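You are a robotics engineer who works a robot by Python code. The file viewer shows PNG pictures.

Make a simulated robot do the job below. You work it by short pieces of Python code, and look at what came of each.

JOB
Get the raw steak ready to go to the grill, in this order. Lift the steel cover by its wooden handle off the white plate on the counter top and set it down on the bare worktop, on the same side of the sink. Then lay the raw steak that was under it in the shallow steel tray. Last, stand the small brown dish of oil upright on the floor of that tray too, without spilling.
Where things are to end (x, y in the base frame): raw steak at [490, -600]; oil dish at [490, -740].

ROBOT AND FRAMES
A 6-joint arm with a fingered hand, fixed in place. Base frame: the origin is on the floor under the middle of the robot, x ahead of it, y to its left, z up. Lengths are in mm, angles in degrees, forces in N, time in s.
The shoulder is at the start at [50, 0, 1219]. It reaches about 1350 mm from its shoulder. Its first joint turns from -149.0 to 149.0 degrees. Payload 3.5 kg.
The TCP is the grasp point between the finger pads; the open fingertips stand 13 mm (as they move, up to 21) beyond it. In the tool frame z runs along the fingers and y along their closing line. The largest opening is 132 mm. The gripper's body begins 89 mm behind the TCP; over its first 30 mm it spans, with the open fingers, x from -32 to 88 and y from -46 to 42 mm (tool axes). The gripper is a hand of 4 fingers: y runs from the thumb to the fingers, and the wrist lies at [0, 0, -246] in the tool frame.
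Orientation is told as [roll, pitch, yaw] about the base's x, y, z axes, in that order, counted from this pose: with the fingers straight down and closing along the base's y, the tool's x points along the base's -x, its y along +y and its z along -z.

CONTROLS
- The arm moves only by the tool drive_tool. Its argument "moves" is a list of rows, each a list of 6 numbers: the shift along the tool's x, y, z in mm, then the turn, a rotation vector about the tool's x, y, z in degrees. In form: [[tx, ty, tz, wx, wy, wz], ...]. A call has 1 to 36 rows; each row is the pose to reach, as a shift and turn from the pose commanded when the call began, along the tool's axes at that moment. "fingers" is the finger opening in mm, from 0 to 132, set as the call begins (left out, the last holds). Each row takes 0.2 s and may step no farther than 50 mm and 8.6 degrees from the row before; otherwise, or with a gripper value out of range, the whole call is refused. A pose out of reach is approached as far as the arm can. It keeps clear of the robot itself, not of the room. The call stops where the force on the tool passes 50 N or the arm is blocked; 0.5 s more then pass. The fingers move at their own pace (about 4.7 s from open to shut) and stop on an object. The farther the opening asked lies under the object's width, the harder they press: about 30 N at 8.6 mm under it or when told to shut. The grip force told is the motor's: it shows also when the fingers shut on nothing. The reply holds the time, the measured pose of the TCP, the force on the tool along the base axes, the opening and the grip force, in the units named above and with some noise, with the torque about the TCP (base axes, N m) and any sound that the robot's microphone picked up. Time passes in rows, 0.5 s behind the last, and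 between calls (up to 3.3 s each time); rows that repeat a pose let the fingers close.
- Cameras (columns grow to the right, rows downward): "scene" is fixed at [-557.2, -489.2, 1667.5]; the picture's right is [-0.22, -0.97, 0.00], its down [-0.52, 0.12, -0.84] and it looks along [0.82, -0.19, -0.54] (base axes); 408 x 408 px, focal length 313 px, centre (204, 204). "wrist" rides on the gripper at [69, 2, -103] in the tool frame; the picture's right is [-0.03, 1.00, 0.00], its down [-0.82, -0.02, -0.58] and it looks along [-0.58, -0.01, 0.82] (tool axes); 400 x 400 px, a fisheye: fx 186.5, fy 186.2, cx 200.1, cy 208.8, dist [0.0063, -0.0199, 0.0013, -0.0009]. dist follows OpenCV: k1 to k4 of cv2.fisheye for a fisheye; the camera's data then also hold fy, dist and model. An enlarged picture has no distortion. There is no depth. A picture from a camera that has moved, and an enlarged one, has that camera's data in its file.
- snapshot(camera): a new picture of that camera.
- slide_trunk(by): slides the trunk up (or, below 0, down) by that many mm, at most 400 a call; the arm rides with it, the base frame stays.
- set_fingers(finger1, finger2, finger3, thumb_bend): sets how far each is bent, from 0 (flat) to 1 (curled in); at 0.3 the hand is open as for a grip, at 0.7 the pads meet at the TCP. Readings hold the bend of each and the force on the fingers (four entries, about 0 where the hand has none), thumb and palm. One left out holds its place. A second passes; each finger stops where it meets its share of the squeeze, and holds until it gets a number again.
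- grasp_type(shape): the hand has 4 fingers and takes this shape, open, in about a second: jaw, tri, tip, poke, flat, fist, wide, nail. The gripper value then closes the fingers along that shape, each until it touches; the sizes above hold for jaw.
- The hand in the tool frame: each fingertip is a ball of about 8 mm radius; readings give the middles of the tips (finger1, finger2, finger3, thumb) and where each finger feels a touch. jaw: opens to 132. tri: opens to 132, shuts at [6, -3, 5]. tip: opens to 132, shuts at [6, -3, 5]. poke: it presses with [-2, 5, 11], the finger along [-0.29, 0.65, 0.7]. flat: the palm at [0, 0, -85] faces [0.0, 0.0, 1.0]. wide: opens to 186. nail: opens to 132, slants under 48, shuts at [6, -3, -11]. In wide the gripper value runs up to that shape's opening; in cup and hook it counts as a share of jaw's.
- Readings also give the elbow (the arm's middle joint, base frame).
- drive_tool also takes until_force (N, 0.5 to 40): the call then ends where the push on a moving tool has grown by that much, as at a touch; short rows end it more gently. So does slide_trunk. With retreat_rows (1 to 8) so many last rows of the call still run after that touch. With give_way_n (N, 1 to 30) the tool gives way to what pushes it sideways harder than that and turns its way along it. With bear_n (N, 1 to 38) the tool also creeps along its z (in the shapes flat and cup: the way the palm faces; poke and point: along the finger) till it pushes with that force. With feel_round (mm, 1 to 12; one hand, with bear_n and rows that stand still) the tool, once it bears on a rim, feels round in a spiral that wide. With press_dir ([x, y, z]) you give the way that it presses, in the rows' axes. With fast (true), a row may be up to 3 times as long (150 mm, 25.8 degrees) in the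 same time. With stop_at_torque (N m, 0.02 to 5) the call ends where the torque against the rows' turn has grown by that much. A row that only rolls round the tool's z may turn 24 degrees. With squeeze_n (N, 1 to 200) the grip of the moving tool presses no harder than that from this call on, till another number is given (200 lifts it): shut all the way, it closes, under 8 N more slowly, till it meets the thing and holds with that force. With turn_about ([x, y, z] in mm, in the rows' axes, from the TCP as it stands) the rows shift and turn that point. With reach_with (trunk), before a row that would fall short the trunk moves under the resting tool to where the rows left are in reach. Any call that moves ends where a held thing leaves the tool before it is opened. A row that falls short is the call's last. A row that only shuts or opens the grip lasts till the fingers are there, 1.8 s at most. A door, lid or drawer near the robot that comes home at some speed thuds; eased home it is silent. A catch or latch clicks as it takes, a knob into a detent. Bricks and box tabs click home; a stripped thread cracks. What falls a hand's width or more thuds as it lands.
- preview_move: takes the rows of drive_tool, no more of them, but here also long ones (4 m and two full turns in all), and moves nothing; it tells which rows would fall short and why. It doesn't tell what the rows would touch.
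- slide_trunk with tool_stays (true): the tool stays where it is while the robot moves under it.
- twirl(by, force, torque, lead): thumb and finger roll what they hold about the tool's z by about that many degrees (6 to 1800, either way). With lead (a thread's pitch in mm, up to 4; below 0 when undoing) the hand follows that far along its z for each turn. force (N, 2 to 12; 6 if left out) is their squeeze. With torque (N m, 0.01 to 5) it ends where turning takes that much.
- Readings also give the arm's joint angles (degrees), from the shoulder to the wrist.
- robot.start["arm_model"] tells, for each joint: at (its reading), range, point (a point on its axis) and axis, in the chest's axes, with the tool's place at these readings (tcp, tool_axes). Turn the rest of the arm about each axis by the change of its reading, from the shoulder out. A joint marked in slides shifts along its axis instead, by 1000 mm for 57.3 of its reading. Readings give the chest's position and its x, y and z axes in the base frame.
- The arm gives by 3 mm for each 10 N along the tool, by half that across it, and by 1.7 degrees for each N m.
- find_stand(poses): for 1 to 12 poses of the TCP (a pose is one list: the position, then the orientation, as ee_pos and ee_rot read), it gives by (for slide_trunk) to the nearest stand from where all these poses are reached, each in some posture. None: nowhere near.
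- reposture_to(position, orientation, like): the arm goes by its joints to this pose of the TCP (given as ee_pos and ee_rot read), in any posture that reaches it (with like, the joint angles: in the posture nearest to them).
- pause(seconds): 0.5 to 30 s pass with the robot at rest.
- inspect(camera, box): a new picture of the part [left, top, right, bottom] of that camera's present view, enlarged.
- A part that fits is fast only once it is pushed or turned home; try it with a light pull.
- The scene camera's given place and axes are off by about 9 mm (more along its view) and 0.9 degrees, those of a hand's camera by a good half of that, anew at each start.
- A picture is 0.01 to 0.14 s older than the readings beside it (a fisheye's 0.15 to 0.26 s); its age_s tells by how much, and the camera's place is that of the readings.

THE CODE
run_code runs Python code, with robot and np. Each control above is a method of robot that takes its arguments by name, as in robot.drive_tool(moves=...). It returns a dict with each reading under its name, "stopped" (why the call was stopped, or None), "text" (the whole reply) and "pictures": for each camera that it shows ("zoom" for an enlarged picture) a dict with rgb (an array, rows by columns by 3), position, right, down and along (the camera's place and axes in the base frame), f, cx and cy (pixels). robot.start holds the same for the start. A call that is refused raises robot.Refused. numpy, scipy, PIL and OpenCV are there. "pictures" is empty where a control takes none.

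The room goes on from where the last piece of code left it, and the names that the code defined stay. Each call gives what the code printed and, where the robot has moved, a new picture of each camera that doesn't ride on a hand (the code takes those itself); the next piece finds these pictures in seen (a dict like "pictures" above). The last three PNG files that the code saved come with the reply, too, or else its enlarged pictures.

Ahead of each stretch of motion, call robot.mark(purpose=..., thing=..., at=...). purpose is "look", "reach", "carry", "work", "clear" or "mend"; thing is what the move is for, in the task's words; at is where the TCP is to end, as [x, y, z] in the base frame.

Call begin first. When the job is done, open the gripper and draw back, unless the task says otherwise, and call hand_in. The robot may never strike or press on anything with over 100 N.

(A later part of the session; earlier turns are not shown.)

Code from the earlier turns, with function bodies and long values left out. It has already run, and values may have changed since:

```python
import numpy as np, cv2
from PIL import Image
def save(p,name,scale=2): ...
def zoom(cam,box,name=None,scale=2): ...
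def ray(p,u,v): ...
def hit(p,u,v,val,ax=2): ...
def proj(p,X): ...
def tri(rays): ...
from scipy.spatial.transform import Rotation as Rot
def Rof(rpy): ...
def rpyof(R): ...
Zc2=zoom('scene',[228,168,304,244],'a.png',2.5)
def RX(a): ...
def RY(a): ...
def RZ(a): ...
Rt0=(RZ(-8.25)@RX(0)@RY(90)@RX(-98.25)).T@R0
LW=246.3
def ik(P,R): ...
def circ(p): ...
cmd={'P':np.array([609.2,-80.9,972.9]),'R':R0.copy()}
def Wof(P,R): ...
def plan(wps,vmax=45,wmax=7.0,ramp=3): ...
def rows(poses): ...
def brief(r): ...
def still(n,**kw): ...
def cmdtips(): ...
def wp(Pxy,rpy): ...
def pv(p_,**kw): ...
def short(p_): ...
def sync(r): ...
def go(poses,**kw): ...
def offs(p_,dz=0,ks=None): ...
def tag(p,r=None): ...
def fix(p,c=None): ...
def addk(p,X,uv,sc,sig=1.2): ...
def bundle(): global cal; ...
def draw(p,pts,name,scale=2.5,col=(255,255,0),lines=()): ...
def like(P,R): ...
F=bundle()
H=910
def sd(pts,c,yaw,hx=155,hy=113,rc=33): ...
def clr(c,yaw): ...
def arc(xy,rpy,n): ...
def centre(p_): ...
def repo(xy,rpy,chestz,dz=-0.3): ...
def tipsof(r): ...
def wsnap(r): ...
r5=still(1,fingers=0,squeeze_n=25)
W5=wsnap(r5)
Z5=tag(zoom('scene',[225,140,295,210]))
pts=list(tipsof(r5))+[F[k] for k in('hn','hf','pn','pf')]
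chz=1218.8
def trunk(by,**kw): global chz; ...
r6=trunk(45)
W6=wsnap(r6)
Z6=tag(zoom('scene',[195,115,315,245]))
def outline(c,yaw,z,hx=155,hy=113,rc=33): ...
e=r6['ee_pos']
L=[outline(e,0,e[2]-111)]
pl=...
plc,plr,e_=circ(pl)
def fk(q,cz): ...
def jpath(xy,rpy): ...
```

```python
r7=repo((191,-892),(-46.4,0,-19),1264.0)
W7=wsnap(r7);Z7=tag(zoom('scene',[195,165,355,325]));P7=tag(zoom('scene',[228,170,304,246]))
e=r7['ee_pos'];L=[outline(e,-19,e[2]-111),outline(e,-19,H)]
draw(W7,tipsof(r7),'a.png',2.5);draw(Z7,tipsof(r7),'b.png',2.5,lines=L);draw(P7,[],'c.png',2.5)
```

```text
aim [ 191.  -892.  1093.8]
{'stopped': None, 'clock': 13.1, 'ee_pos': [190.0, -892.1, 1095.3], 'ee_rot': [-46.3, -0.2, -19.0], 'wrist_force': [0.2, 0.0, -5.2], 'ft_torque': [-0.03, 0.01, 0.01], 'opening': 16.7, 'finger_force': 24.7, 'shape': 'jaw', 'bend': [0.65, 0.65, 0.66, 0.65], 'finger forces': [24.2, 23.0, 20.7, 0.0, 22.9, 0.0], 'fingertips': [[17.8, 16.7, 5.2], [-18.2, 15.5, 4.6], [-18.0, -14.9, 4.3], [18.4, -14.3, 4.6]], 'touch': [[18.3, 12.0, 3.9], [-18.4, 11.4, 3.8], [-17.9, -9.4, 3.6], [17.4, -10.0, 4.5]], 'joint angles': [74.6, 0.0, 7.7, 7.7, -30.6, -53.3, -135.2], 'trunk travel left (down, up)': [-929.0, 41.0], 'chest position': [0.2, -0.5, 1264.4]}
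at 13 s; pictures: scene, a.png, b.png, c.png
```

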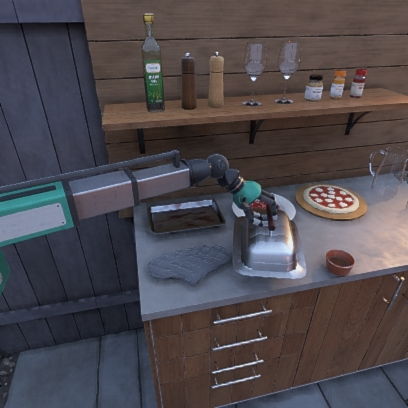

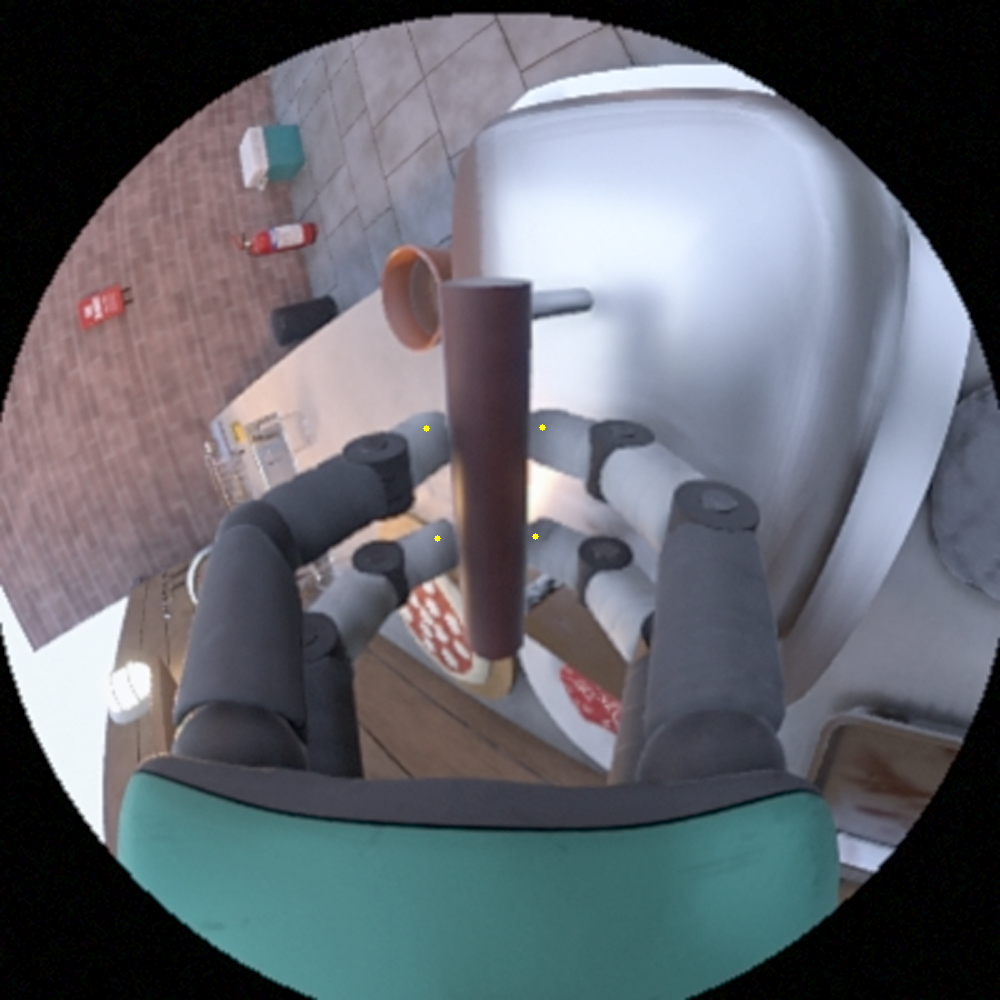

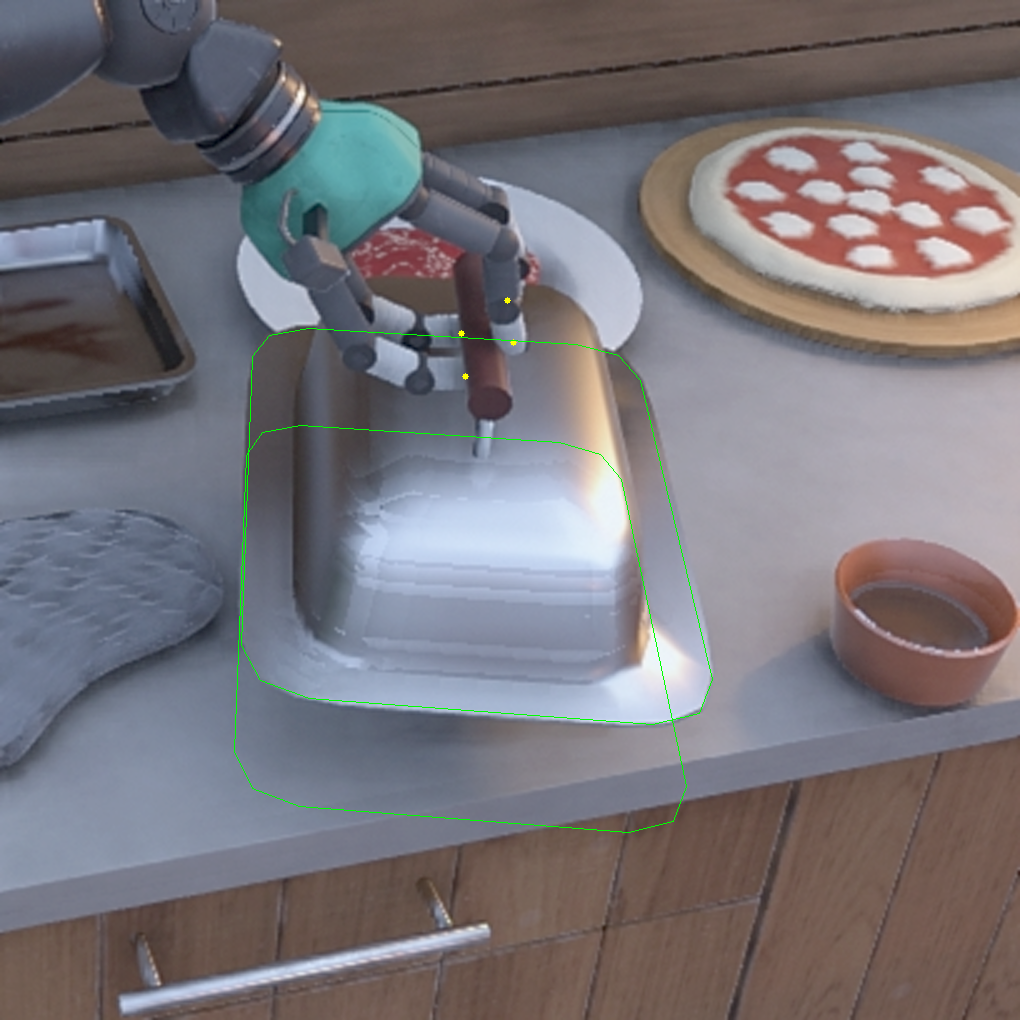

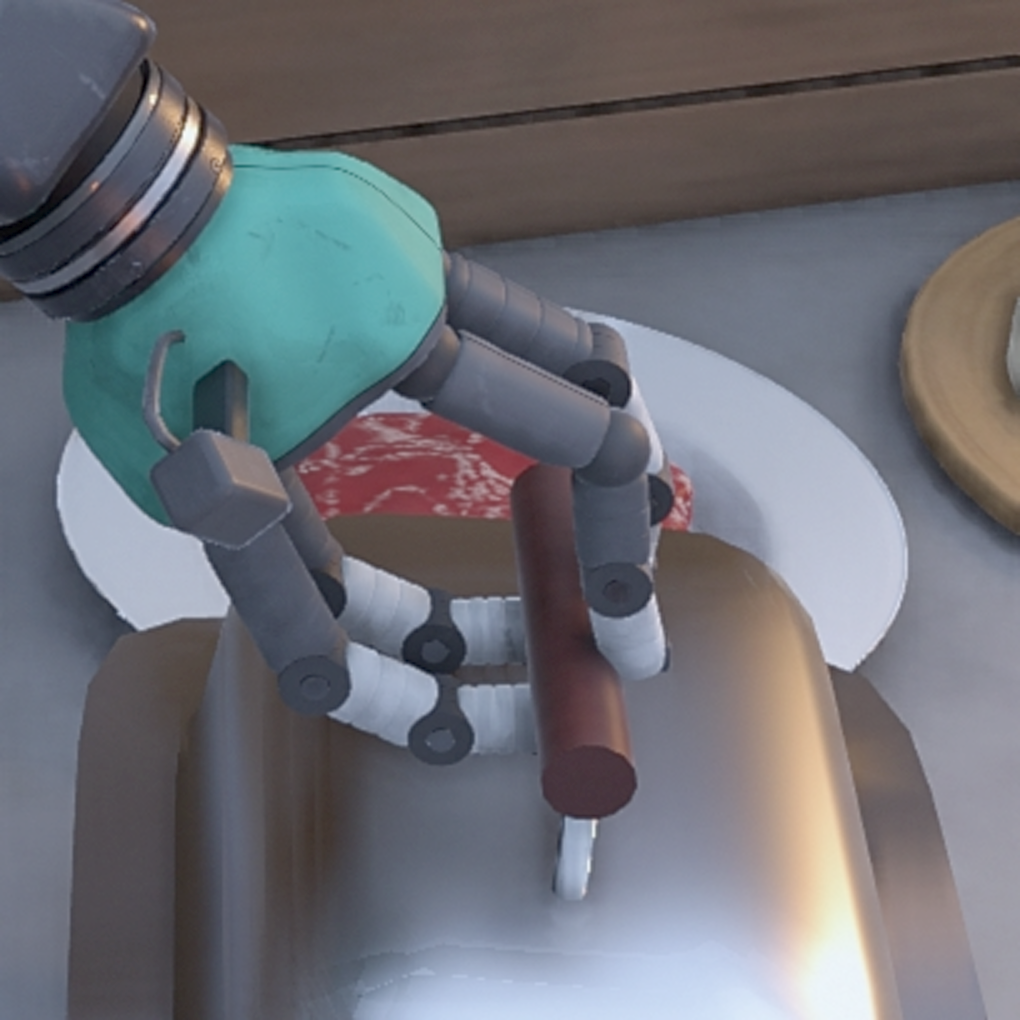

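```python
r8=trunk(-80,until_force=4)
W8=wsnap(r8);Z8=tag(zoom('scene',[195,165,355,325]))
e=r8['ee_pos'];L=[outline(e,-19,H)]
draw(W8,tipsof(r8),'a.png',2);draw(Z8,tipsof(r8),'b.png',2.5,lines=L);print(cmd['P'],cmdtips(),tipsof(r8))
```

```text
{'stopped': 'the force on the tool changed by as much as was asked; the commanded pose is now the measured one', 'clock': 18.0, 'ee_pos': [192.1, -891.3, 1025.0], 'ee_rot': [-46.2, -0.1, -19.0], 'wrist_force': [0.3, -0.1, -6.5], 'ft_torque': [-0.03, 0.02, -0.01], 'opening': 17.3, 'finger_force': 24.6, 'shape': 'jaw', 'bend': [0.66, 0.66, 0.66, 0.65], 'finger forces': [25.7, 24.2, 22.0, 0.1, 23.5, 0.1], 'fingertips': [[18.7, 15.9, 4.2], [-17.2, 16.7, 3.3], [-18.0, -14.9, 4.3], [17.6, -15.0, 5.1]], 'touch': [[18.4, 11.5, 3.8], [-17.7, 11.4, 4.1], [-17.3, -10.2, 2.9], [18.5, -10.2, 3.5]], 'joint angles': [74.6, 0.0, 7.7, 7.7, -30.5, -53.4, -135.3], 'trunk travel left (down, up)': [-859.0, 111.0], 'chest position': [-0.1, -0.6, 1195.9]}
[ 191.  -892.  1025.2] every row is in reach
fingertips at the last pose, as now bent (base frame): [[177.0, -879.0, 1009.0], [211.0, -890.0, 1009.0], [204.0, -910.0, 1032.0], [170.0, -899.0, 1031.0]] [[ 177.  -877.7 1010.6]
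 [ 211.4 -888.2 1010.7]
 [ 204.7 -909.8 1032.8]
 [ 170.9 -898.9 1032.3]]
at 18 s; pictures: scene, a.png, b.png
```

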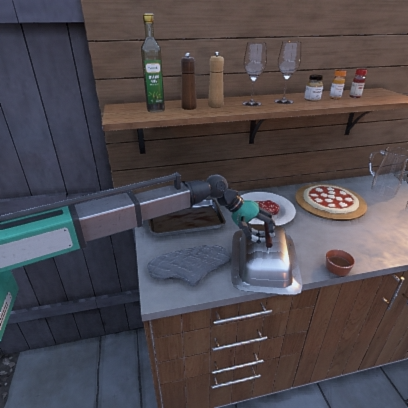

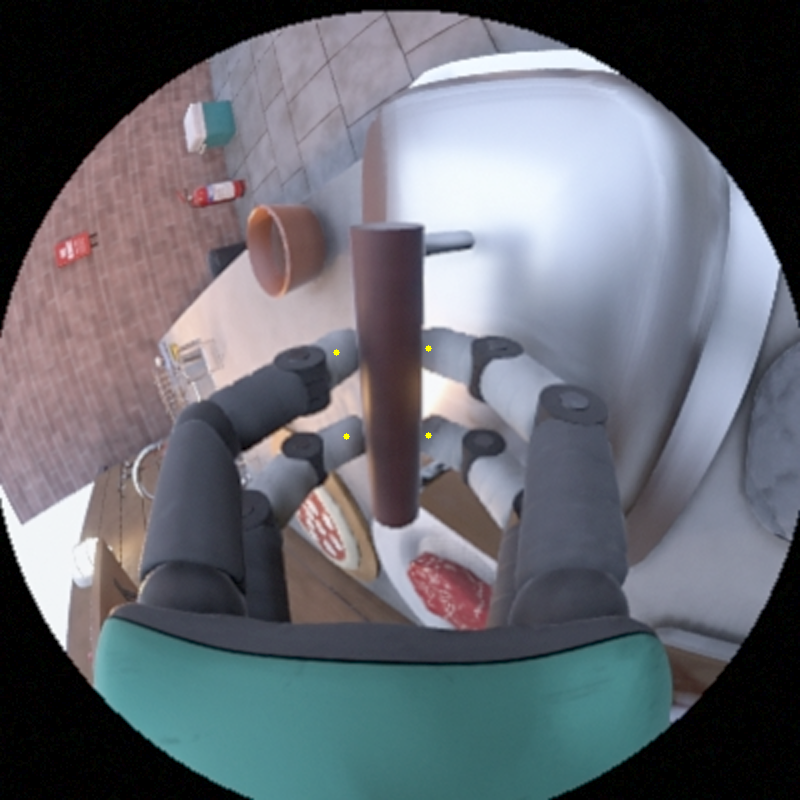

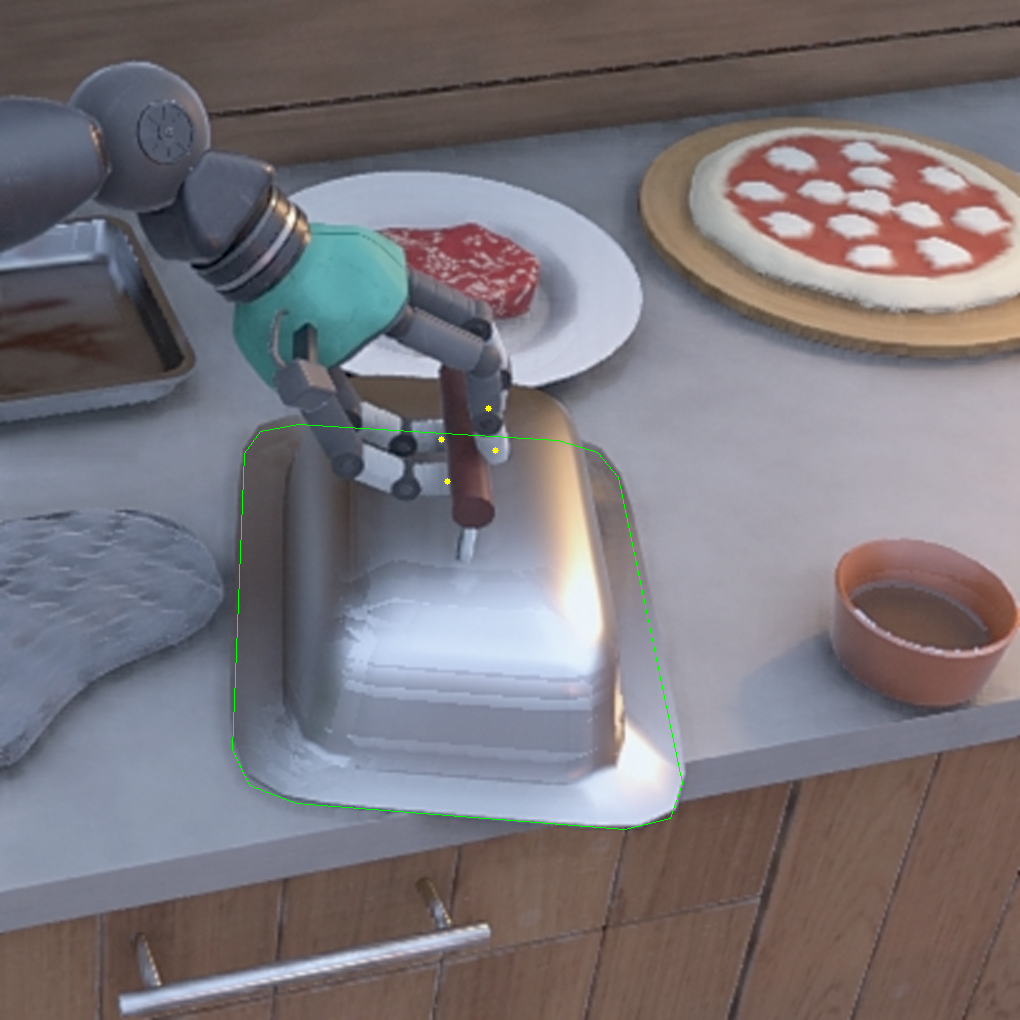

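```python
r9=trunk(-3)
```

```text
{'stopped': None, 'clock': 18.6, 'ee_pos': [191.5, -891.8, 1022.5], 'ee_rot': [-46.7, 0.1, -18.9], 'wrist_force': [-0.5, -0.6, 5.6], 'ft_torque': [0.0, 0.09, -0.01], 'opening': 17.7, 'finger_force': 24.9, 'shape': 'jaw', 'bend': [0.66, 0.66, 0.66, 0.65], 'finger forces': [23.3, 22.1, 24.2, 0.0, 25.5, 0.0], 'fingertips': [[18.7, 15.9, 4.2], [-17.2, 16.7, 3.3], [-18.0, -14.9, 4.3], [17.6, -15.0, 5.1]], 'touch': [[17.4, 11.1, 3.4], [-18.7, 11.2, 4.0], [-18.0, -10.8, 3.3], [18.5, -9.9, 3.1]], 'joint angles': [74.5, 0.0, 7.7, 7.7, -31.0, -53.1, -135.0], 'trunk travel left (down, up)': [-856.0, 114.0], 'chest position': [-0.3, 1.3, 1191.1]}
at 19 s; pictures: scene
```

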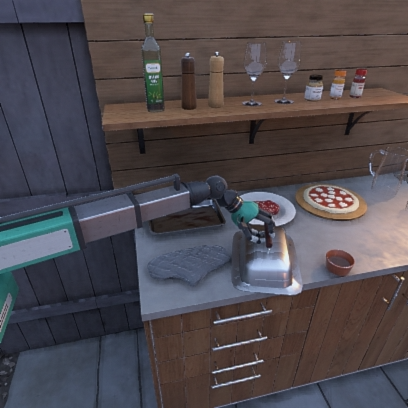

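```python
chz=1191.9
cmd['P']=np.array([191,-892,chz-0.3+LW*cmd['R'][2,2]])
back=RZ(-19)@[0,38,0]
p_=[(cmd['P'],cmd['R'])]*4+arc((191+back[0],-892+back[1]),(-55,0,-19),4)
c=centre(p_);print(c)
dz=float(np.clip(np.mean(c),-1,1))
robot.mark(purpose='clear',thing='steel cover',at=[203,-856,1106])
r10=go([(a+[0,0,dz*(i>=4)],b) for i,(a,b) in enumerate(p_)],fingers=40)
Z10=tag(zoom('scene',[195,165,355,325]));draw(Z10,tipsof(r10),'a.png',2,lines=L)
```

```text
(np.float64(-2.5), np.float64(3.0))
{'stopped': None, 'clock': 22.6, 'ee_pos': [203.7, -857.3, 1049.4], 'ee_rot': [-55.0, 0.1, -18.9], 'wrist_force': [1.0, 0.1, -0.5], 'ft_torque': [0.0, 0.02, 0.0], 'opening': 40.2, 'finger_force': 0.1, 'shape': 'jaw', 'bend': [0.58, 0.58, 0.58, 0.58], 'finger forces': [0.0, 0.0, 0.1, 0.1, 0.0, 0.1], 'fingertips': [[17.9, 27.3, 4.7], [-18.0, 28.0, 4.4], [-18.1, -27.6, 5.3], [18.4, -28.0, 5.6]], 'joint angles': [71.8, 0.0, 6.3, 6.3, -40.8, -49.2, -127.2], "joints allow a turn about the tool's z of": [300.0, -40.0], 'trunk travel left (down, up)': [-857.0, 113.0], 'chest position': [-0.2, 0.8, 1191.0]}
at 23 s; pictures: scene, a.png
```

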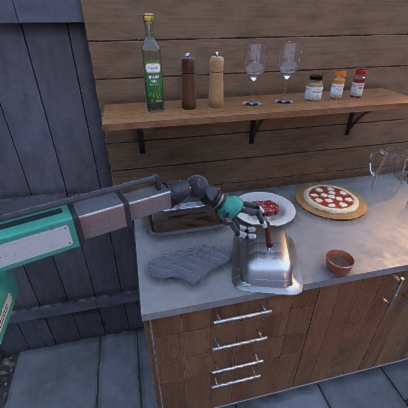

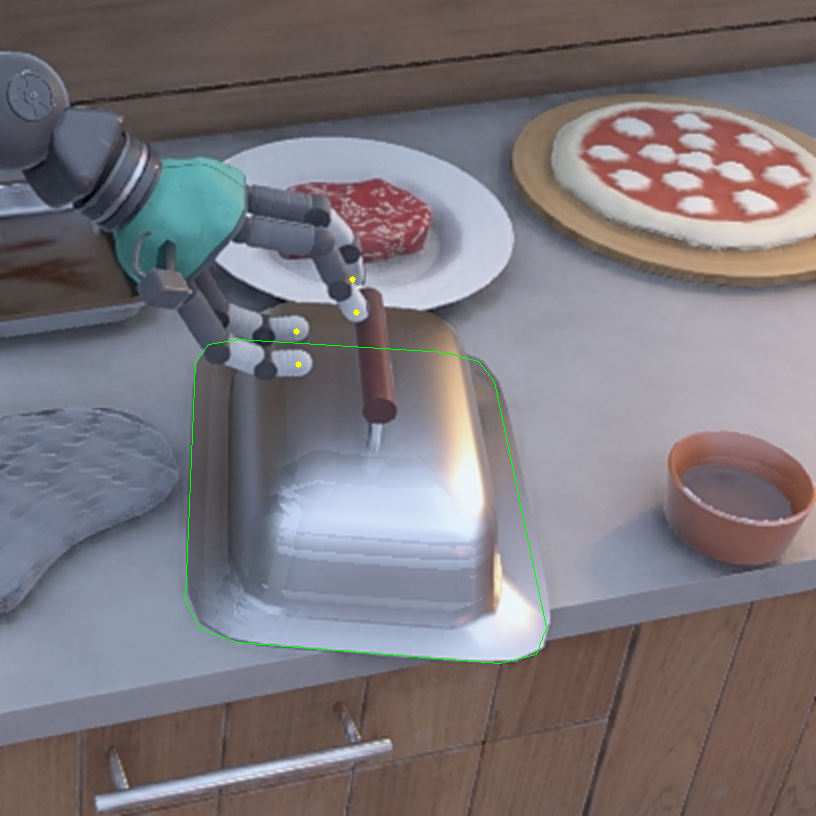

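```python
W10=wsnap(r10)
r11=trunk(55)
W11=wsnap(r11);P11=tag(zoom('scene',[230,175,298,243]))
draw(W11,[],'a.png',2.5);save(P11,'b.png',2.5)
def ortho(p,cx,cy,z,half=150,res=3,name=None,pts=()):
    xs=cx+half-np.arange(2*half*res)/res; ys=cy+half-np.arange(2*half*res)/res
    X,Y=np.meshgrid(xs,ys,indexing='ij');uv=proj(fix(p),np.c_[X.ravel(),Y.ravel(),np.full(X.size,z)]).astype(np.float32)-0.5
    im=cv2.remap(p['rgb'],uv[:,0].reshape(X.shape),uv[:,1].reshape(X.shape),cv2.INTER_CUBIC)
    for v in range(int(np.ceil((cx-half)/20)*20),int(cx+half),20):
        r_=int((cx+half-v)*res);im[min(r_,len(im)-1),::4]=(0,255,0);cv2.putText(im,str(v),(2,r_-2),0,0.4,(255,255,0),1)
    for v in range(int(np.ceil((cy-half)/20)*20),int(cy+half),20):
        c_=int((cy+half-v)*res);im[::4,min(c_,len(im)-1)]=(0,255,0);cv2.putText(im,str(v),(c_+2,12),0,0.4,(255,255,0),1)
    for q in pts: cv2.circle(im,(int((cy+half-q[1])*res),int((cx+half-q[0])*res)),int(8*res),(0,0,255),1)
    if name: Image.fromarray(im).save(name)
    return im
ortho(P11,470,-1000,940,name='c.png');
```

```text
{'stopped': None, 'clock': 23.9, 'ee_pos': [201.7, -856.6, 1105.4], 'ee_rot': [-54.9, 0.1, -18.9], 'wrist_force': [-0.6, -0.3, 0.5], 'ft_torque': [0.03, -0.04, 0.01], 'opening': 40.2, 'finger_force': 0.1, 'shape': 'jaw', 'bend': [0.58, 0.58, 0.58, 0.58], 'finger forces': [0.0, 0.0, 0.0, 0.0, 0.1, 0.0], 'fingertips': [[17.9, 27.3, 4.7], [-18.0, 28.0, 4.4], [-18.1, -27.6, 5.3], [18.4, -28.0, 5.6]], 'joint angles': [71.9, 0.0, 6.3, 6.3, -40.7, -49.3, -127.3], 'trunk travel left (down, up)': [-912.0, 58.0], 'chest position': [-0.4, -0.3, 1246.0]}
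at 24 s; pictures: scene, a.png, b.png, c.png
```

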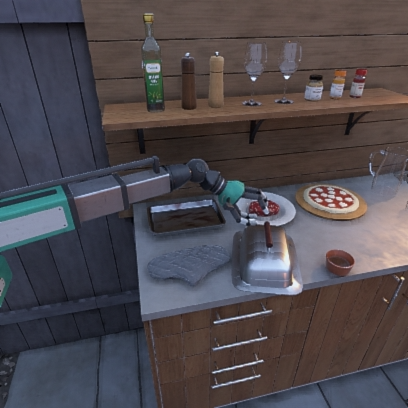

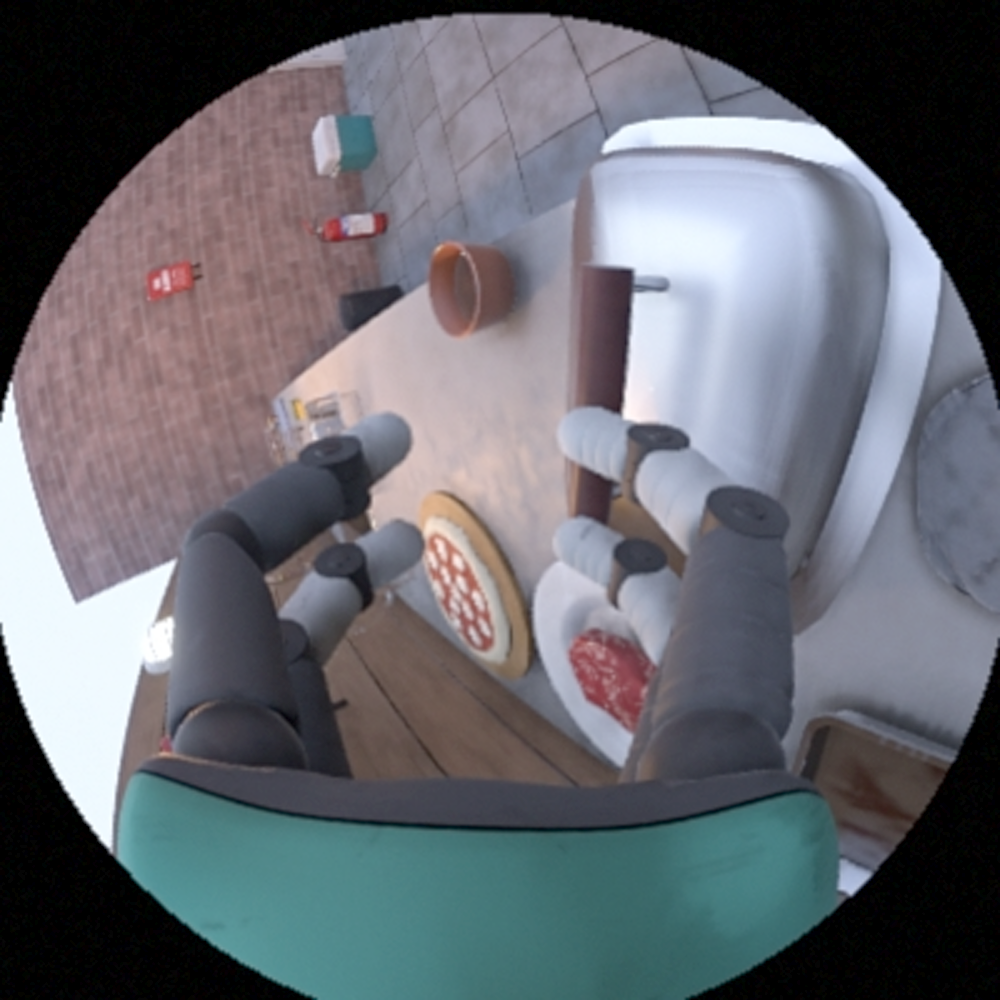

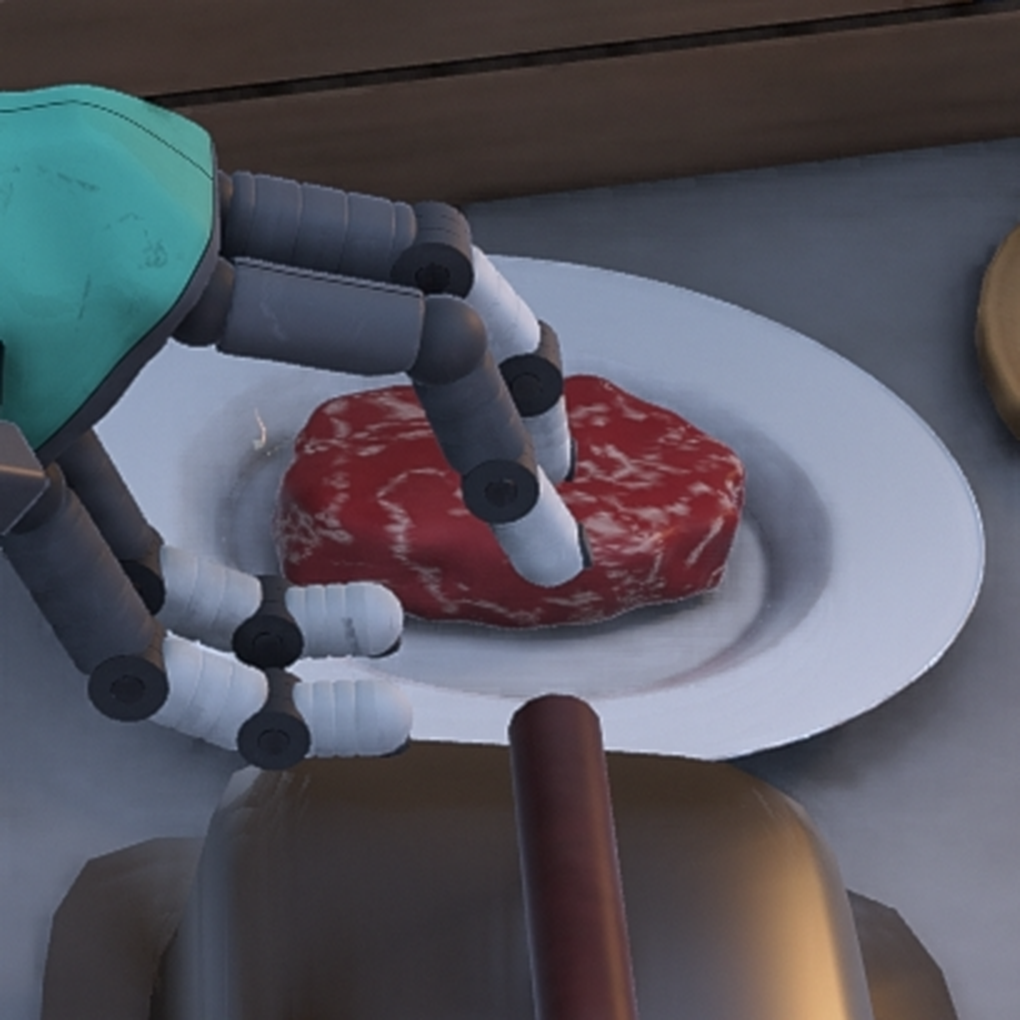

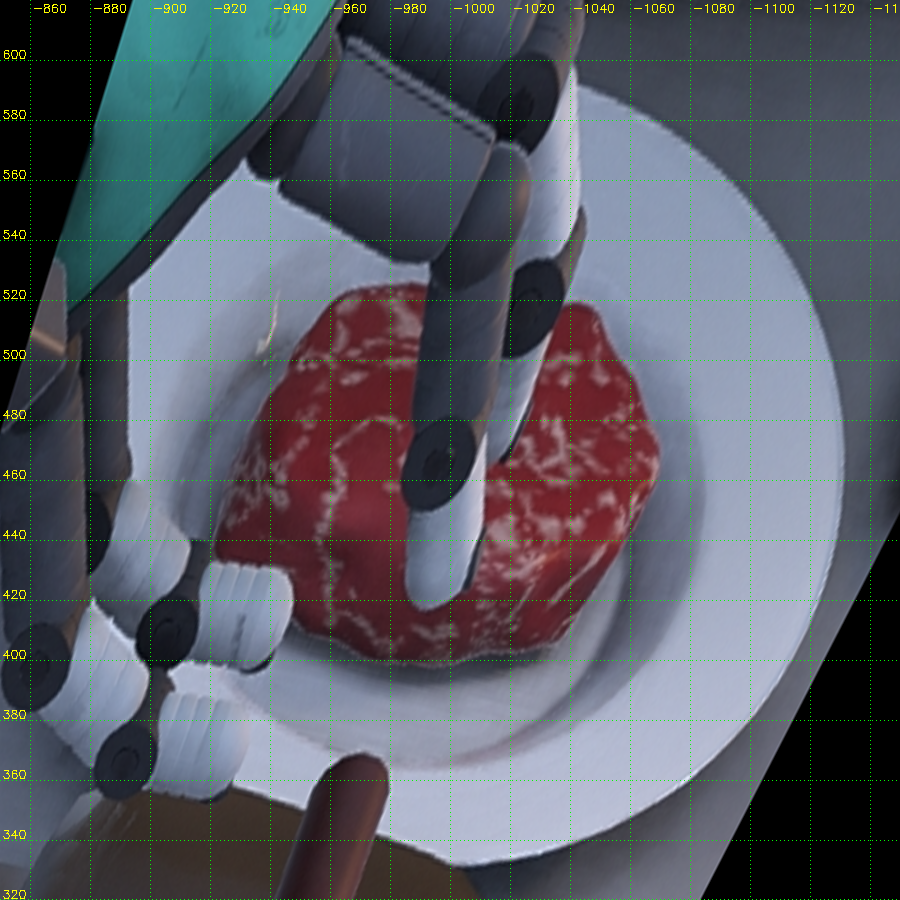

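```python
chz=1246.0;cmd['P'][2]=chz-0.2+LW*cmd['R'][2,2]
def ikx(P,R):
    W=np.array(P)-LW*R[:,2];q1=-np.degrees(np.arctan2(W[1],W[0]-50)); rad=np.hypot(W[0]-50,W[1])
    a,b,c=Rot.from_matrix(RZ(q1)@R@Rt0.T).as_euler('XYX',degrees=True);sl=(rad-480)/2000*57.3
    return np.array([q1,0,sl,sl,a,-b,c])
def timed(fn,vmax=46,wmax=8.0,ramp=2):
    tt=np.linspace(0,1,300);ps=[fn(t) for t in tt]
    c=np.r_[0,np.cumsum([max(np.linalg.norm(a[0]-b[0])/vmax,np.degrees(Rot.from_matrix(a[1].T@b[1]).magnitude())/wmax) for a,b in zip(ps[:-1],ps[1:])])]
    n=1
    while True:
        v=np.array([min(1,(i+1)/(ramp+1),(n-i)/(ramp+1)) for i in range(n)])
        if v.sum()>=c[-1]: break
        n+=1
    return [fn(t) for t in np.interp(np.cumsum(v)/v.sum()*c[-1],c,tt)]
qa=ikx(cmd['P'],cmd['R']);Rg=Rof([0,0,-94]);qb=ikx([470,-999,1000],Rg);wz=Wof(cmd['P'],cmd['R'])[2]
p_=timed(lambda t:fk(qa+(qb-qa)*t,wz))
cc=np.array([191,-892])
for P_,R_ in p_:
    T=P_+np.array([[18,72,5],[-18,72,5],[18,-72,5],[-18,-72,5]])@R_.T
    d=sd(T[:,:2],cc,-19,128,86,30);dh=sd(T[:,:2],cc,-19,60,10,9)
    print(P_,rpyof(R_),'dome',np.hypot(np.maximum(d,0),np.maximum(T[:,2]-985,0)).min().round()-8,'handle',np.hypot(np.maximum(dh,0),np.maximum(T[:,2]-1034,0)).min().round()-8)
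print(centre(p_),pv(p_))
```

```text
[ 207.8 -861.5 1100.1] [-53.7  -1.7 -20.5] dome 46.0 handle 55.0
[ 217.2 -872.2 1091.4] [-51.   -4.8 -23.7] dome 38.0 handle 49.0
[ 232.6 -887.5 1078.5] [-46.6  -8.9 -29. ] dome 28.0 handle 44.0
[ 249.7 -902.  1065.9] [-41.6 -12.3 -34.8] dome 19.0 handle 44.0
[ 268.3 -915.6 1053.9] [-36.3 -14.9 -41.2] dome 11.0 handle 54.0
[ 288.5 -928.4 1042.7] [-30.7 -16.5 -47.9] dome 5.0 handle 42.0
[ 310.3 -940.5 1032.3] [-24.9 -17.1 -55. ] dome 25.0 handle 36.0
[ 333.6 -951.7 1023. ] [-19.3 -16.6 -62.1] dome 43.0 handle 42.0
[ 358.3 -962.3 1015. ] [-14.  -15.1 -69.1] dome 30.0 handle 57.0
[ 384.5 -972.2 1008.5] [ -9.3 -12.5 -75.9] dome 20.0 handle 77.0
[ 411.9 -981.6 1003.6] [ -5.3  -9.1 -82.3] dome 33.0 handle 101.0
[ 440.4 -990.5 1000.6] [ -2.2  -4.8 -88.3] dome 59.0 handle 127.0
[ 460.  -996.2  999.6] [ -0.6  -1.7 -92.1] dome 79.0 handle 147.0
[ 470.  -999.   999.5] [  0.   0. -94.] dome 89.0 handle 157.0
(np.float64(-1.5), np.float64(1.0)) every row is in reach
at 24 s; pictures: scene
```

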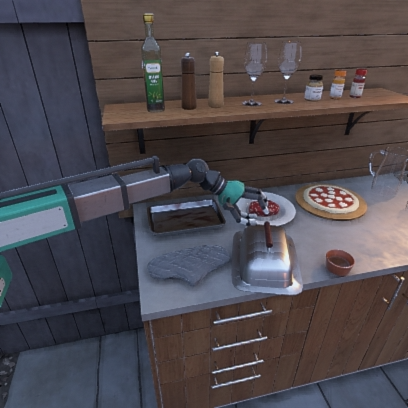

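```python
robot.mark(purpose='reach',thing='raw steak',at=[470,-999,935])
r12=repo((445,-990),(-1.5,-3.5,-89),1246.0)
W12=wsnap(r12);P12=tag(zoom('scene',[230,175,298,243]))
A12=tag(zoom('wrist',[110,60,290,240]),r12)
save(A12,'a.png',2.5);save(P12,'b.png',2.5)
ortho(A12,470,-1000,945,name='c.png');
```

```text
aim [ 445.  -990.   999.9]
{'stopped': None, 'clock': 25.9, 'ee_pos': [445.8, -988.9, 1000.3], 'ee_rot': [-1.4, -3.3, -88.8], 'wrist_force': [0.1, 1.1, -0.2], 'ft_torque': [0.0, 0.01, 0.0], 'opening': 40.2, 'finger_force': 0.1, 'shape': 'jaw', 'bend': [0.58, 0.58, 0.58, 0.58], 'finger forces': [0.0, 0.1, 0.1, 0.1, 0.0, 0.0], 'fingertips': [[17.9, 27.3, 4.7], [-18.0, 28.0, 4.4], [-18.1, -27.6, 5.3], [18.4, -28.0, 5.6]], 'joint angles': [67.6, 0.0, 16.5, 16.5, -2.6, -87.4, -68.7], 'trunk travel left (down, up)': [-912.0, 58.0], 'chest position': [-0.5, -0.3, 1245.9]}
at 26 s; pictures: scene, a.png, b.png, c.png
```

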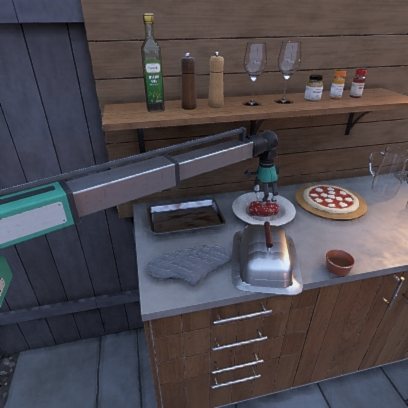

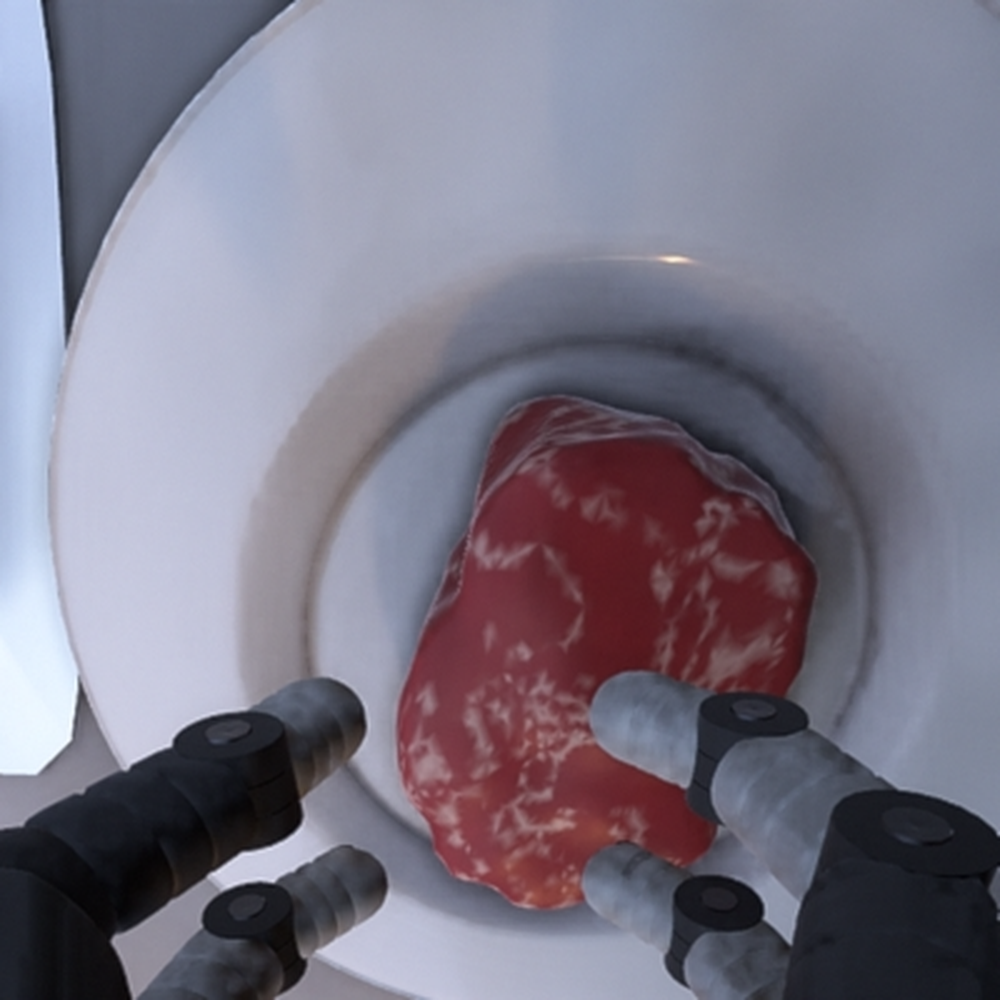

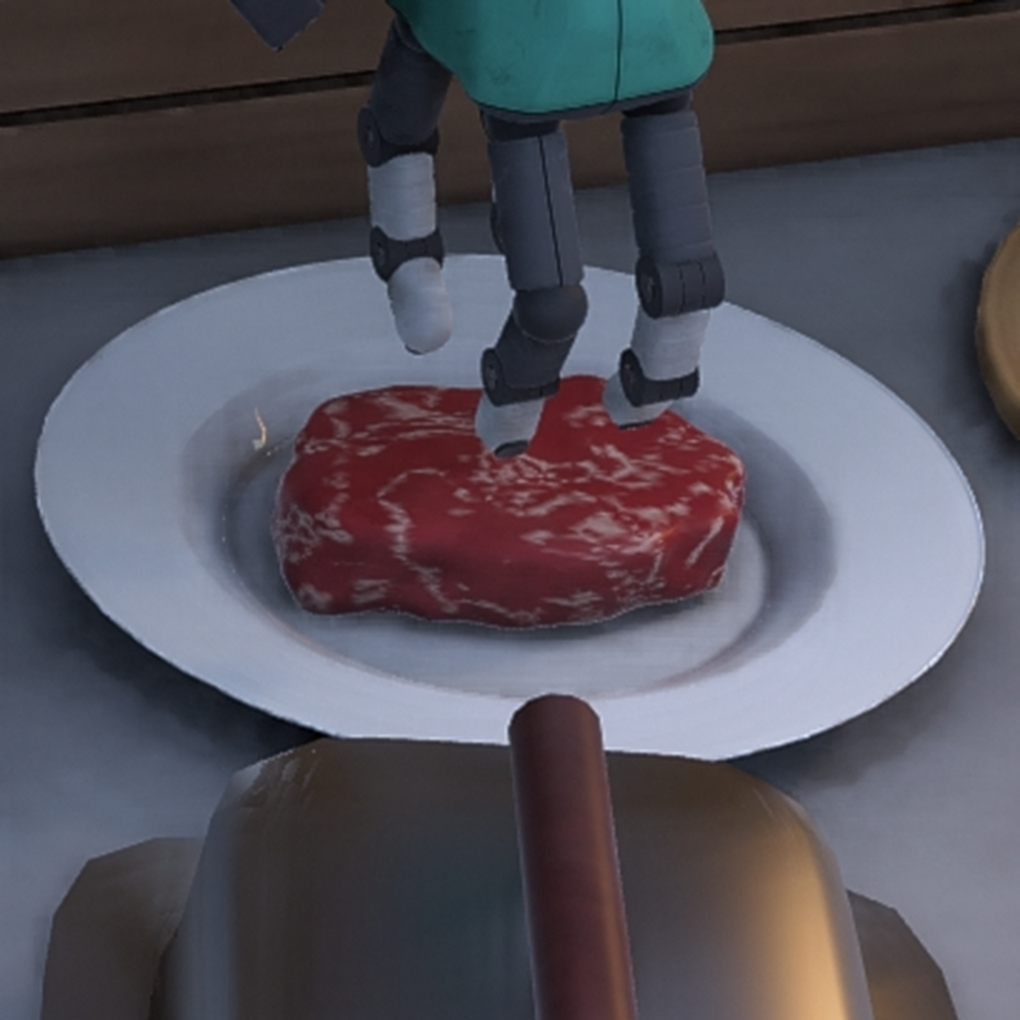

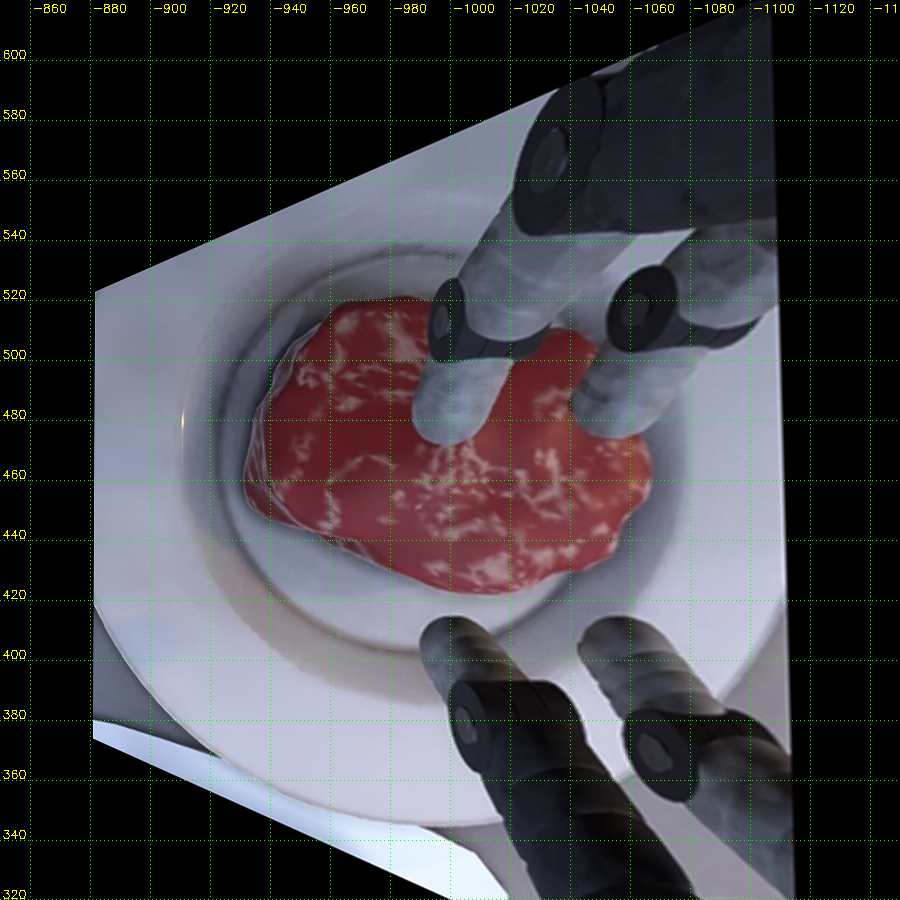

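```python
for a,b in [((582,600),(425,470)),((782,577),(340,408)),((428,760),(610,528))]:
    print(tri([ray(fix(A12),a[0]/2.5,a[1]/2.5),ray(fix(P12),b[0]/2.5,b[1]/2.5)]))
ra=[(590,343),(400,420),(308,620),(350,765),(872,600),(780,405)];rb=[(222,510),(300,630),(530,697),(700,665),(768,570),(265,455)]
for z in (912,915,918,921,924):
    print(z,circ(np.array([hit(fix(A12),u/2.5,v/2.5,z)[:2] for u,v in ra]))[:2],circ(np.array([hit(fix(P12),u/2.5,v/2.5,z)[:2] for u,v in rb]))[:2])
print('rim',circ(np.array([hit(fix(A12),u/2.5,v/2.5,937)[:2] for u,v in [(295,0),(150,160),(65,345),(50,500),(78,680),(120,768),(330,968),(980,0)]])))
print('steak foot',np.array([hit(fix(P12),u/2.5,v/2.5,919)[:2] for u,v in [(305,612),(390,611),(450,623),(520,629),(600,620),(650,604),(715,590)]]))
def tp(c,yaw,w): return np.array([*c,0])+np.array([[18,w/2+8,5],[-18,w/2+8,5],[18,-w/2-8,5],[-18,-w/2-8,5]])@Rof([0,0,yaw]).T
T=tp((471,-999),-101,112)
a=ortho(A12,470,-1000,944,half=100,pts=T);b=ortho(P12,470,-1000,944,half=100,pts=T);c=ortho(Z10,470,-1000,944,half=100,pts=T)
Image.fromarray(np.hstack([a,b,c])).save('a.png')
```

```text
(array([ 467.1, -970.7,  949.2]), [1.9614688003417968, 1.961468800341577])
(array([ 512.2, -964.8,  943.8]), [0.27977995400382627, 0.27977995400432176])
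(array([  430.2, -1012.7,   947.1]), [0.8672954782991427, 0.8672954782989779])
912 (array([  472.7, -1003.7]), np.float64(79.8)) (array([  480.3, -1003.4]), np.float64(78.2))
915 (array([  472.3, -1002.3]), np.float64(78.5)) (array([  476.2, -1001.4]), np.float64(77.9))
918 (array([  472. , -1000.9]), np.float64(77.3)) (array([ 472. , -999.4]), np.float64(77.6))
921 (array([ 471.7, -999.5]), np.float64(76.1)) (array([ 467.9, -997.4]), np.float64(77.3))
924 (array([ 471.4, -998.2]), np.float64(74.8)) (array([ 463.8, -995.4]), np.float64(77.0))
rim (array([  471. , -1001.1]), np.float64(132.6), array([ 0.7,  0.2,  0.4, -0.7, -0.1, -0.5,  0.5, -0.5]))
steak foot [[  448.9  -932.5]
 [  443.9  -956.1]
 [  434.5  -970.5]
 [  427.3  -988.6]
 [  426.3 -1012.3]
 [  430.5 -1029.3]
 [  432.9 -1050.2]]
at 26 s; pictures: a.png
```

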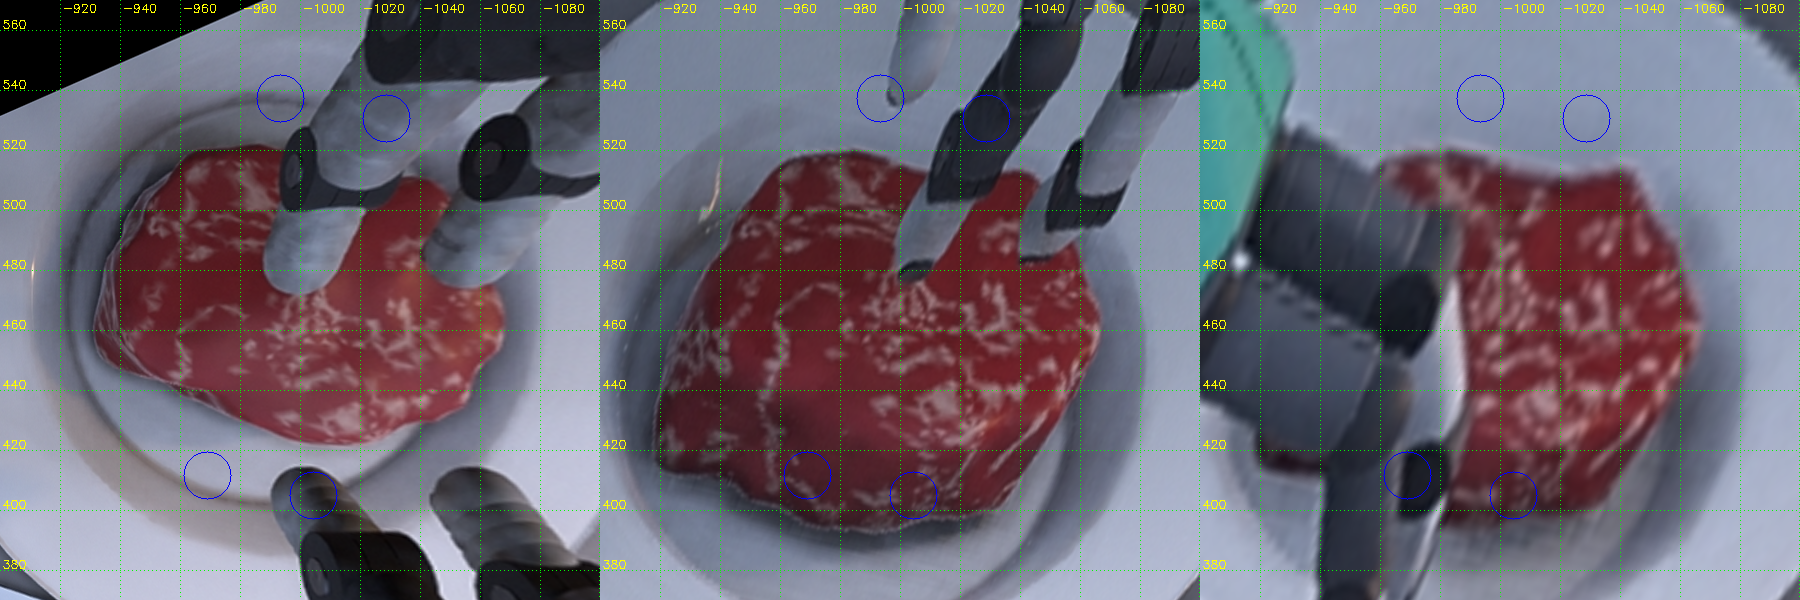

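```python
p_=arc((471,-997),(0,0,-101),4)
c=centre(p_);print(c);dz=float(np.clip(np.mean(c),-.7,.7))
r13=go([(a+[0,0,dz],b) for a,b in p_],fingers=112)
W13=wsnap(r13);A13=tag(zoom('wrist',[100,60,300,260]),r13)
ortho(A13,470,-1000,944,half=120,pts=tipsof(r13),name='a.png');save(W13,'b.png',2)
```

```text
(np.float64(-2.0), np.float64(2.0))
{'stopped': None, 'clock': 27.2, 'ee_pos': [470.5, -997.1, 1000.9], 'ee_rot': [-0.2, 0.1, -101.0], 'wrist_force': [0.0, 0.1, 0.8], 'ft_torque': [-0.02, -0.01, 0.0], 'opening': 111.3, 'finger_force': 0.0, 'shape': 'jaw', 'bend': [0.36, 0.36, 0.36, 0.36], 'finger forces': [0.0, 0.0, 0.0, 0.0, 0.0, 0.0], 'fingertips': [[18.1, 64.0, 4.9], [-17.3, 63.8, 4.8], [-19.0, -63.4, 4.4], [17.7, -63.5, 5.7]], 'joint angles': [67.1, 0.0, 17.3, 17.3, -0.1, -90.1, -56.0], "joints allow a turn about the tool's z of": [220.0, -110.0], 'trunk travel left (down, up)': [-912.0, 58.0], 'chest position': [-0.5, -0.2, 1245.9]}
at 27 s; pictures: scene, a.png, b.png
```

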